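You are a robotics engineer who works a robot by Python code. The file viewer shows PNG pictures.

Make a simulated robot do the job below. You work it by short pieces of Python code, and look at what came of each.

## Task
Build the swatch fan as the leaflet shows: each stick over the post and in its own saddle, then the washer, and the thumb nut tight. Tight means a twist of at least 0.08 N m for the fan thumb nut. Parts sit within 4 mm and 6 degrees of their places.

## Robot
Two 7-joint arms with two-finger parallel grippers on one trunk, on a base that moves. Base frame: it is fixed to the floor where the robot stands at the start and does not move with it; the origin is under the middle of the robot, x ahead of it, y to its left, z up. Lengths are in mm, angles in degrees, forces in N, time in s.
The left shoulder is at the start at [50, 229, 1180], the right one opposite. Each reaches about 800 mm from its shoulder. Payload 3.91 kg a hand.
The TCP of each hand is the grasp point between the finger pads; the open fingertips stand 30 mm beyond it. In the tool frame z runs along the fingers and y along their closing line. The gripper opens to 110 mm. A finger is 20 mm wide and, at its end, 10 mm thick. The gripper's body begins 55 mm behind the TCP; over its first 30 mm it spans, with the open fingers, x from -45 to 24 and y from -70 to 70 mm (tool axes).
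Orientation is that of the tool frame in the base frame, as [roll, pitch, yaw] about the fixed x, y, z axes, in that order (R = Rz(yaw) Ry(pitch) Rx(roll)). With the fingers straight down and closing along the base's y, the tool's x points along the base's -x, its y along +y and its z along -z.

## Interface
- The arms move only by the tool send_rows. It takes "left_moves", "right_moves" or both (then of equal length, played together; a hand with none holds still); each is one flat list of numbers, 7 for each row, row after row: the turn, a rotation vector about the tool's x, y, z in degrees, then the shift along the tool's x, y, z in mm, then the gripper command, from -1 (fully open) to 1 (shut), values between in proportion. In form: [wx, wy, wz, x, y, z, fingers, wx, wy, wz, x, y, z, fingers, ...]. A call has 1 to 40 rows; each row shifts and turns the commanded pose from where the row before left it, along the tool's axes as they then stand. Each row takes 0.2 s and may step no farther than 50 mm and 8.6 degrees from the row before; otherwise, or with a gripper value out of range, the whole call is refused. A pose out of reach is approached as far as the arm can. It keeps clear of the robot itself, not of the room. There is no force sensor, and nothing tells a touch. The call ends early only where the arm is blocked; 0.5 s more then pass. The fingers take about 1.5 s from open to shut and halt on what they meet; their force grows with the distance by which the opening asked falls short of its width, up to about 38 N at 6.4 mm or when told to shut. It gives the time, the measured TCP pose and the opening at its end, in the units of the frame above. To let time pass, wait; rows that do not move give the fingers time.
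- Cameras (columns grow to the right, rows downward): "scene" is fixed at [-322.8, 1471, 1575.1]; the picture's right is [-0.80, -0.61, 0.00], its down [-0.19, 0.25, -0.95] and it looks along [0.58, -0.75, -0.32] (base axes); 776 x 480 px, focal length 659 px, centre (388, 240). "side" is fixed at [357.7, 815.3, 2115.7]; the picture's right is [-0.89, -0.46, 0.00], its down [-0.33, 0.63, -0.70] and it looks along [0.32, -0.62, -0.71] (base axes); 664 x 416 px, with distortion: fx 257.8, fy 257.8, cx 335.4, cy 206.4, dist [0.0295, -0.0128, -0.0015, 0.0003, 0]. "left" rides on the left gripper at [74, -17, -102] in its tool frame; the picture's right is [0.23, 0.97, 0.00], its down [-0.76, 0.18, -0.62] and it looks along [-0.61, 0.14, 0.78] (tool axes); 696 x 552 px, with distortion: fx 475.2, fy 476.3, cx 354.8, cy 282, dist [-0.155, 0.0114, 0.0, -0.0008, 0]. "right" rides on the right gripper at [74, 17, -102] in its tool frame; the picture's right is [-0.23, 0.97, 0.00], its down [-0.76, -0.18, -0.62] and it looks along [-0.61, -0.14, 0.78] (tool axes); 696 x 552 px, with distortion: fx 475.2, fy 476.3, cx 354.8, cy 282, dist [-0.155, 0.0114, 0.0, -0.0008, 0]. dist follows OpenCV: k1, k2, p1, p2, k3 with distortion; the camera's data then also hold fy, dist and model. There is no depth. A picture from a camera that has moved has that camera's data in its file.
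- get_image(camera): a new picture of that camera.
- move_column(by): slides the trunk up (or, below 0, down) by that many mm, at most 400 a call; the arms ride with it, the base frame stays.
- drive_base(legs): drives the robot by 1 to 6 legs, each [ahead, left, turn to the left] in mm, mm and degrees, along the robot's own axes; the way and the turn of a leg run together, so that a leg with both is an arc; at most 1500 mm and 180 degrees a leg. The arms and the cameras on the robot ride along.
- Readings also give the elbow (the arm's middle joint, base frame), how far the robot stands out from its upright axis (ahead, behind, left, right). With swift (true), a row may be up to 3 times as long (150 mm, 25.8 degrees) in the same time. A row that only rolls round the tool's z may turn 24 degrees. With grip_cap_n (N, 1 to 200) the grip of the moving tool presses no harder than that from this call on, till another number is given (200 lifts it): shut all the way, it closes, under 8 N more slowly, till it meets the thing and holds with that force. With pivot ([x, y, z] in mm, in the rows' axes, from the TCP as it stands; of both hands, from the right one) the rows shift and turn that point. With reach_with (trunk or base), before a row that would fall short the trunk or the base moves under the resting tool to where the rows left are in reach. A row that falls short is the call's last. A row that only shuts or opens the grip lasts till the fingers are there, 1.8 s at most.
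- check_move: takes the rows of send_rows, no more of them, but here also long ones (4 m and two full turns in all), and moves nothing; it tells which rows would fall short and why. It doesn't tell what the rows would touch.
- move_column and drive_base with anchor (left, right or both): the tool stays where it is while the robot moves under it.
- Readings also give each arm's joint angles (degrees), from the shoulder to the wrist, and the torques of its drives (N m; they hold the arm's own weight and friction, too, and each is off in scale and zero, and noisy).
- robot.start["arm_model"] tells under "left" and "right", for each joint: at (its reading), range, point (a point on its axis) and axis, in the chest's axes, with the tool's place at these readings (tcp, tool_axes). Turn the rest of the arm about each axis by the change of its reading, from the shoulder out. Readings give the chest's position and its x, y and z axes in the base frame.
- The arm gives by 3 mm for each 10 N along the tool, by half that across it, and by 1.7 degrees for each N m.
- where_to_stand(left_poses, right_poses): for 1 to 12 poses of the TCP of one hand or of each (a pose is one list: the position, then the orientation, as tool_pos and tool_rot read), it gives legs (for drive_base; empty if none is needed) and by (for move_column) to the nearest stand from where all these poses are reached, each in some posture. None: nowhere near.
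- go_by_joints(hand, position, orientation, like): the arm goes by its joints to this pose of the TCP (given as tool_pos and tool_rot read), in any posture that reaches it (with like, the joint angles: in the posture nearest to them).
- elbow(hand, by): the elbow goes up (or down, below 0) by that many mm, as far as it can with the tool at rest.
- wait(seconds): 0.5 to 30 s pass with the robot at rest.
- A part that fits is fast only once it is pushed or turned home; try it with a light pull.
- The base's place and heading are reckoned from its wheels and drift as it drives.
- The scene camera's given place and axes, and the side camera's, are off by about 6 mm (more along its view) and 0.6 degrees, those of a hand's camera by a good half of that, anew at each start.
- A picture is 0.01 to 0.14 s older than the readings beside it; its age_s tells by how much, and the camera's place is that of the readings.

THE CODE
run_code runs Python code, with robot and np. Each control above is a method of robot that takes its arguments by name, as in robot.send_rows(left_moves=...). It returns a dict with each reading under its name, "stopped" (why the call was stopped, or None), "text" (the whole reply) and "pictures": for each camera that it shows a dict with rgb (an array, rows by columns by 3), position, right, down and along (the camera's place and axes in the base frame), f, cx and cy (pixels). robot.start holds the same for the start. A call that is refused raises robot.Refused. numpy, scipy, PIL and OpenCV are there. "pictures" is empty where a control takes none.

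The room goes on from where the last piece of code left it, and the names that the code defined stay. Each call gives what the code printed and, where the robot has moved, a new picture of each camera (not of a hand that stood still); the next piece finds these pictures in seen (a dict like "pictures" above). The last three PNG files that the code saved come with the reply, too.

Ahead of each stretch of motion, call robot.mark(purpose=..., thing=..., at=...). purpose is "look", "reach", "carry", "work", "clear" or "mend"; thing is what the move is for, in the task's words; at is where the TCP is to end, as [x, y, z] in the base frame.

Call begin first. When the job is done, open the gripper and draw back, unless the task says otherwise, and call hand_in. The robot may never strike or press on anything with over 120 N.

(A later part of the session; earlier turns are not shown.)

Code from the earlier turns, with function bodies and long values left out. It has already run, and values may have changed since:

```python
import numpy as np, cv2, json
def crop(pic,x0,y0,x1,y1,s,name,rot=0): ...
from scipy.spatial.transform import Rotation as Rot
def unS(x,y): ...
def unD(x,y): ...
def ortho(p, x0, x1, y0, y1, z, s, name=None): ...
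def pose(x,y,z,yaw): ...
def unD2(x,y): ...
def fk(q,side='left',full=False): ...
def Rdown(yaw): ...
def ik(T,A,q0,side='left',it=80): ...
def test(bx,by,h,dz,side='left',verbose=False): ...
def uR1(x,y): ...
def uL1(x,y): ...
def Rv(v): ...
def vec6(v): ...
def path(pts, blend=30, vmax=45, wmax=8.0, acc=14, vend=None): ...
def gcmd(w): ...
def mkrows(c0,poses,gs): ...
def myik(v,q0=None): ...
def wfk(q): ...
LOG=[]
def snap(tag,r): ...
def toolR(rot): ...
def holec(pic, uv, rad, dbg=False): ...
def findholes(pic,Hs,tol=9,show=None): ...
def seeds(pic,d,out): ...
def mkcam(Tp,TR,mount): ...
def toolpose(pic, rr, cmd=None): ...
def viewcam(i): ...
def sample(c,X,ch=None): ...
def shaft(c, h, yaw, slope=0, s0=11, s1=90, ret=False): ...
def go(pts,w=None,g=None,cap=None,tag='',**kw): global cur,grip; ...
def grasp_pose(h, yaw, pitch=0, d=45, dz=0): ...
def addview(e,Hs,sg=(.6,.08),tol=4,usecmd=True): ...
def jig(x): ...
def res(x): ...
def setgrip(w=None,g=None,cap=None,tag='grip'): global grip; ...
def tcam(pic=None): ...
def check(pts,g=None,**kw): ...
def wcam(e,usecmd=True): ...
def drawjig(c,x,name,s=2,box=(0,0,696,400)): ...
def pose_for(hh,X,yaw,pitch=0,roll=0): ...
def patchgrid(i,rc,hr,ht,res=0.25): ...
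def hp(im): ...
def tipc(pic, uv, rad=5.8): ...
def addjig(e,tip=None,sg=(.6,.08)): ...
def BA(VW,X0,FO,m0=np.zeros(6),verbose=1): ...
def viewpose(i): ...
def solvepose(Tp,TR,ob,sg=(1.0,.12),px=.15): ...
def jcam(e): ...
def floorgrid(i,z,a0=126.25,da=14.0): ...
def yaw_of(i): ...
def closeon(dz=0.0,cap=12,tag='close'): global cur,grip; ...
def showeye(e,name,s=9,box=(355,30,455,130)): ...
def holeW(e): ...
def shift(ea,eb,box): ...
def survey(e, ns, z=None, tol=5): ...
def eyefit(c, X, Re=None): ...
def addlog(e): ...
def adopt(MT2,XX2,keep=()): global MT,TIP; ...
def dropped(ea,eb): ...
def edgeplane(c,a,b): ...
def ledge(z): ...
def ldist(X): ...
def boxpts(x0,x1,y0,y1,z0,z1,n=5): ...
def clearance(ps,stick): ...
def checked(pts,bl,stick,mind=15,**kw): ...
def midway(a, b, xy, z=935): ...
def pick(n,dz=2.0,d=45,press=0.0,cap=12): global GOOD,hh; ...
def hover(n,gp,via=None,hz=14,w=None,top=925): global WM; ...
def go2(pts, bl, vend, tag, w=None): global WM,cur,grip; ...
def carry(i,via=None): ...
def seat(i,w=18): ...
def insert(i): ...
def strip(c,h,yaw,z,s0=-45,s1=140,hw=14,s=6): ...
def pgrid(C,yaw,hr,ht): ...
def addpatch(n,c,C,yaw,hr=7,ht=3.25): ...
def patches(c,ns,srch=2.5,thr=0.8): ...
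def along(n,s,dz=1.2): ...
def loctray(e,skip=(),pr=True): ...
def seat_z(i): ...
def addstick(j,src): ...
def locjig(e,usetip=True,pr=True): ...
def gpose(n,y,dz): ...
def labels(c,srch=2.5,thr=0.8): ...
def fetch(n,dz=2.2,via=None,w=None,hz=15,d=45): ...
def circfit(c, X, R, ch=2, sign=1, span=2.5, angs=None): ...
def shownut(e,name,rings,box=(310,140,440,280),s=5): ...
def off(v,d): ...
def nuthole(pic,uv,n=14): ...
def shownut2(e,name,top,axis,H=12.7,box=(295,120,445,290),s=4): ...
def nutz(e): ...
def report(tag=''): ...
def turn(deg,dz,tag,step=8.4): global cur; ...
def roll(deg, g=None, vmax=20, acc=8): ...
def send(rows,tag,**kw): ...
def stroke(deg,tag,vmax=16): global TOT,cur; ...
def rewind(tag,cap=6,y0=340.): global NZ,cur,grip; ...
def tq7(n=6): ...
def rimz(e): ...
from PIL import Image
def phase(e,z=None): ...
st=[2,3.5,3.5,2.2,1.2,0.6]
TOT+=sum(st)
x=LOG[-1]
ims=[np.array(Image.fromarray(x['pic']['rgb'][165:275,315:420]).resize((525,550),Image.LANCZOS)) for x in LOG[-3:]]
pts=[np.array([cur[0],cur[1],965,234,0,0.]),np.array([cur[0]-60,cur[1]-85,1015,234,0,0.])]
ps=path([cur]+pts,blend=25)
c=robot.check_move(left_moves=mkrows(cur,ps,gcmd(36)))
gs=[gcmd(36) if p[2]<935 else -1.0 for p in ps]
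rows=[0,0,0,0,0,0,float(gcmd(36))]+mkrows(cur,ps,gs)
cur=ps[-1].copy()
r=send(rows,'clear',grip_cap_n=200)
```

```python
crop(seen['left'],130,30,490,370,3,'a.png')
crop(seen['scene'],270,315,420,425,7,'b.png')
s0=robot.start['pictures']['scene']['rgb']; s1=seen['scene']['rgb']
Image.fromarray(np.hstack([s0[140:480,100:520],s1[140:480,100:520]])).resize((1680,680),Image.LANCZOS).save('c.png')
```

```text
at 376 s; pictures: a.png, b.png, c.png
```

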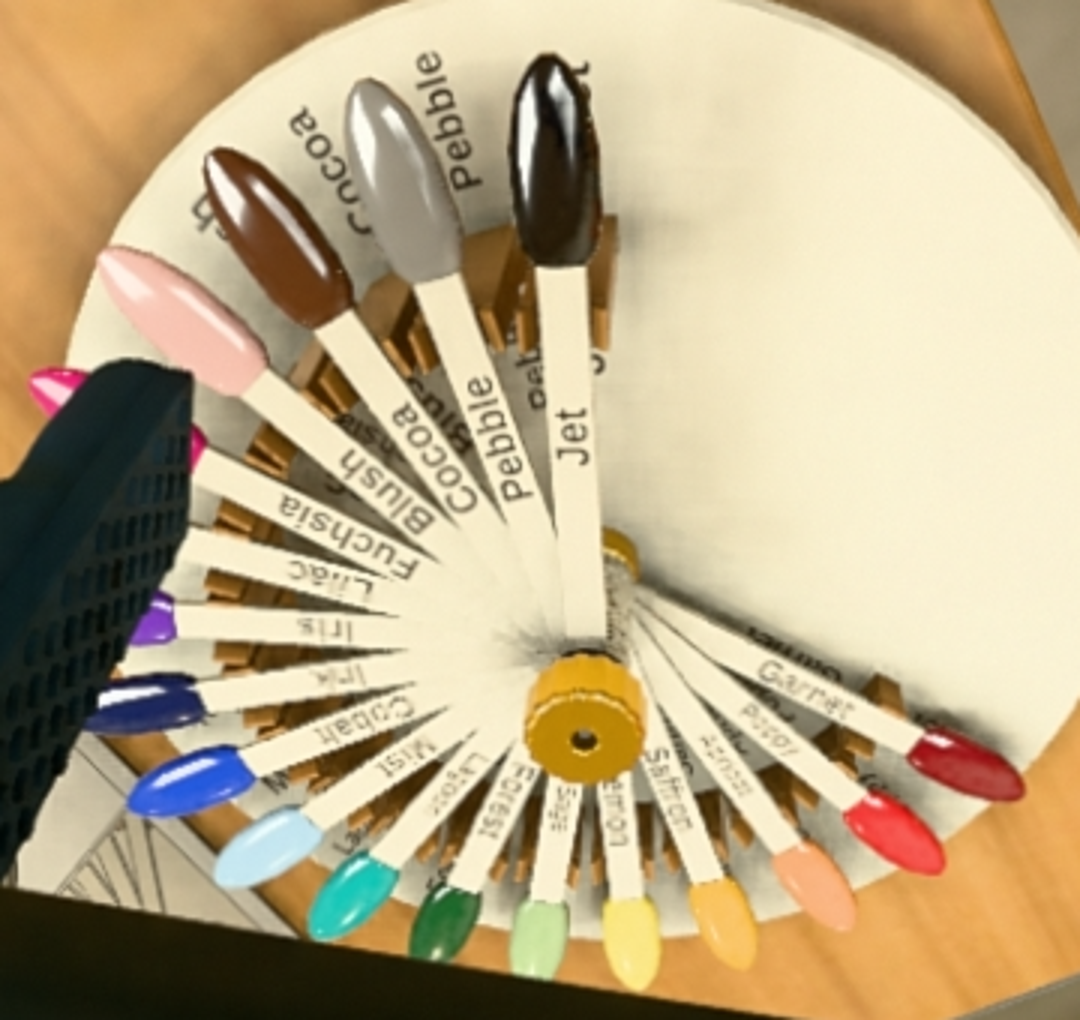

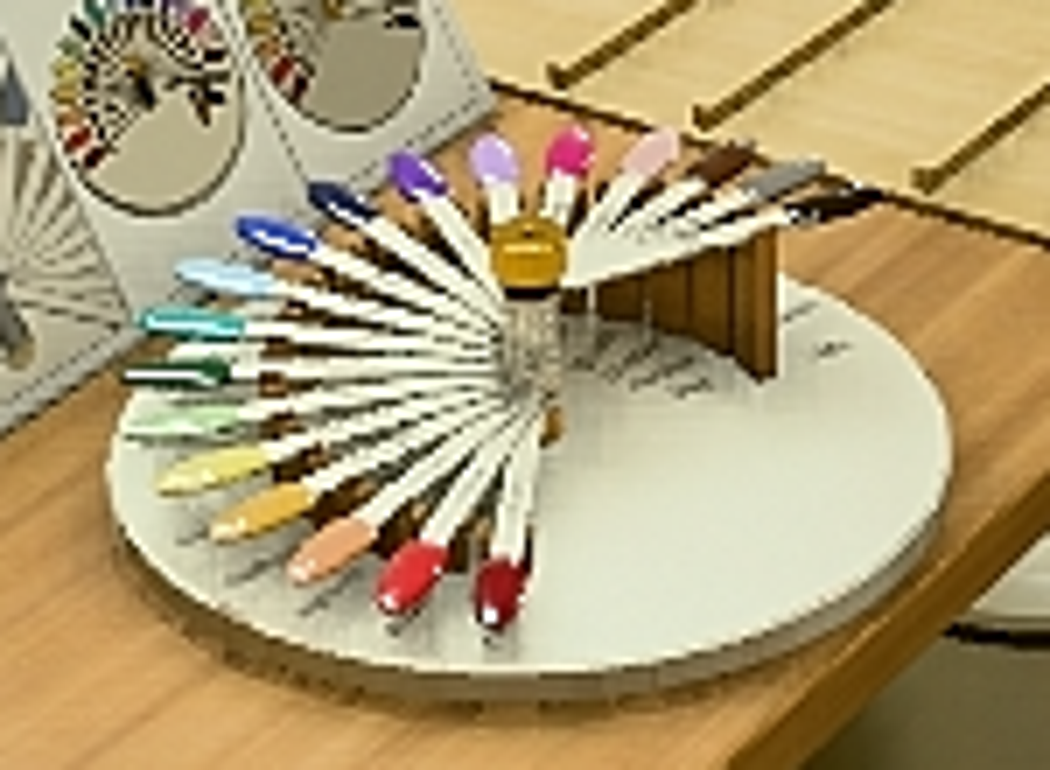

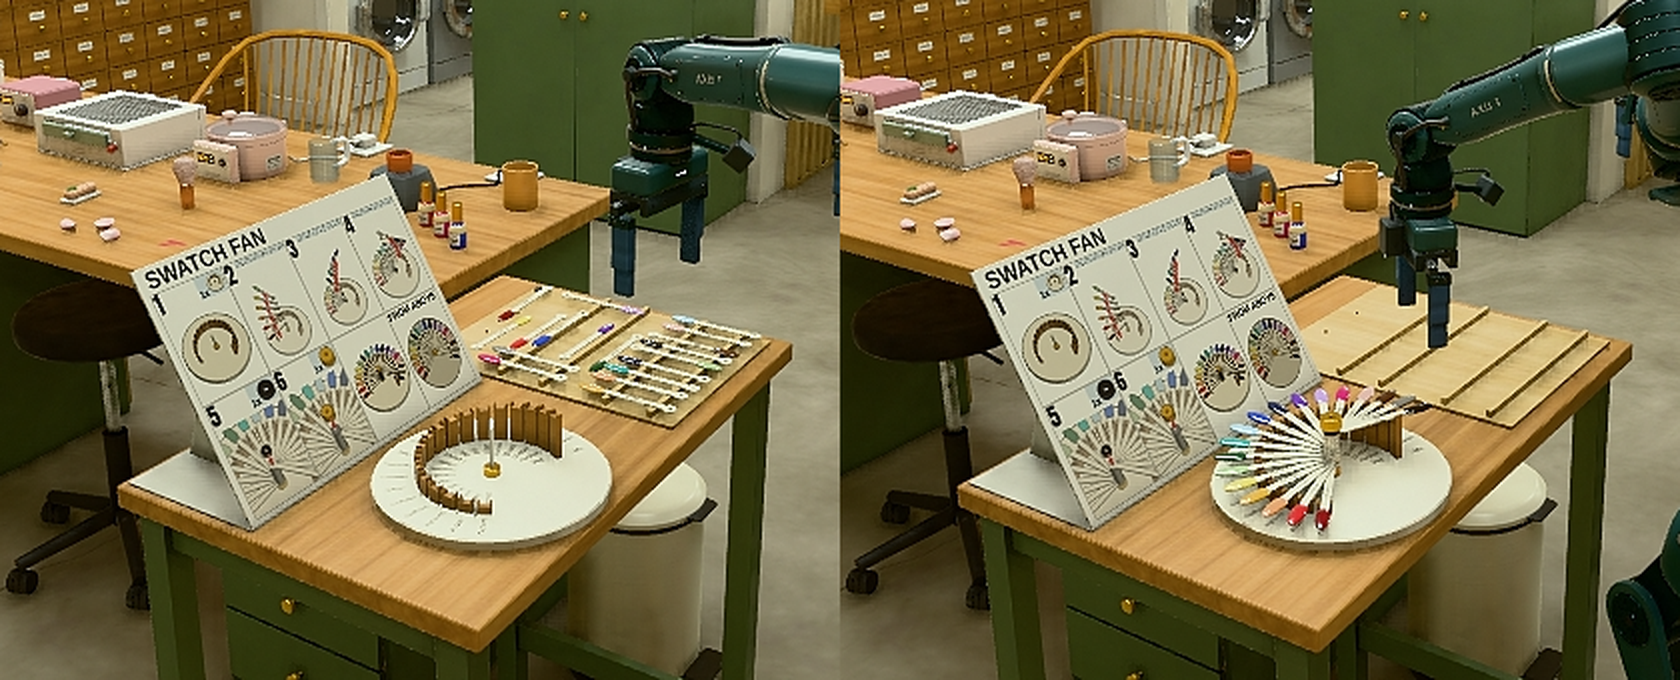

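Request:
hand_in()

```text
Handed in.
```

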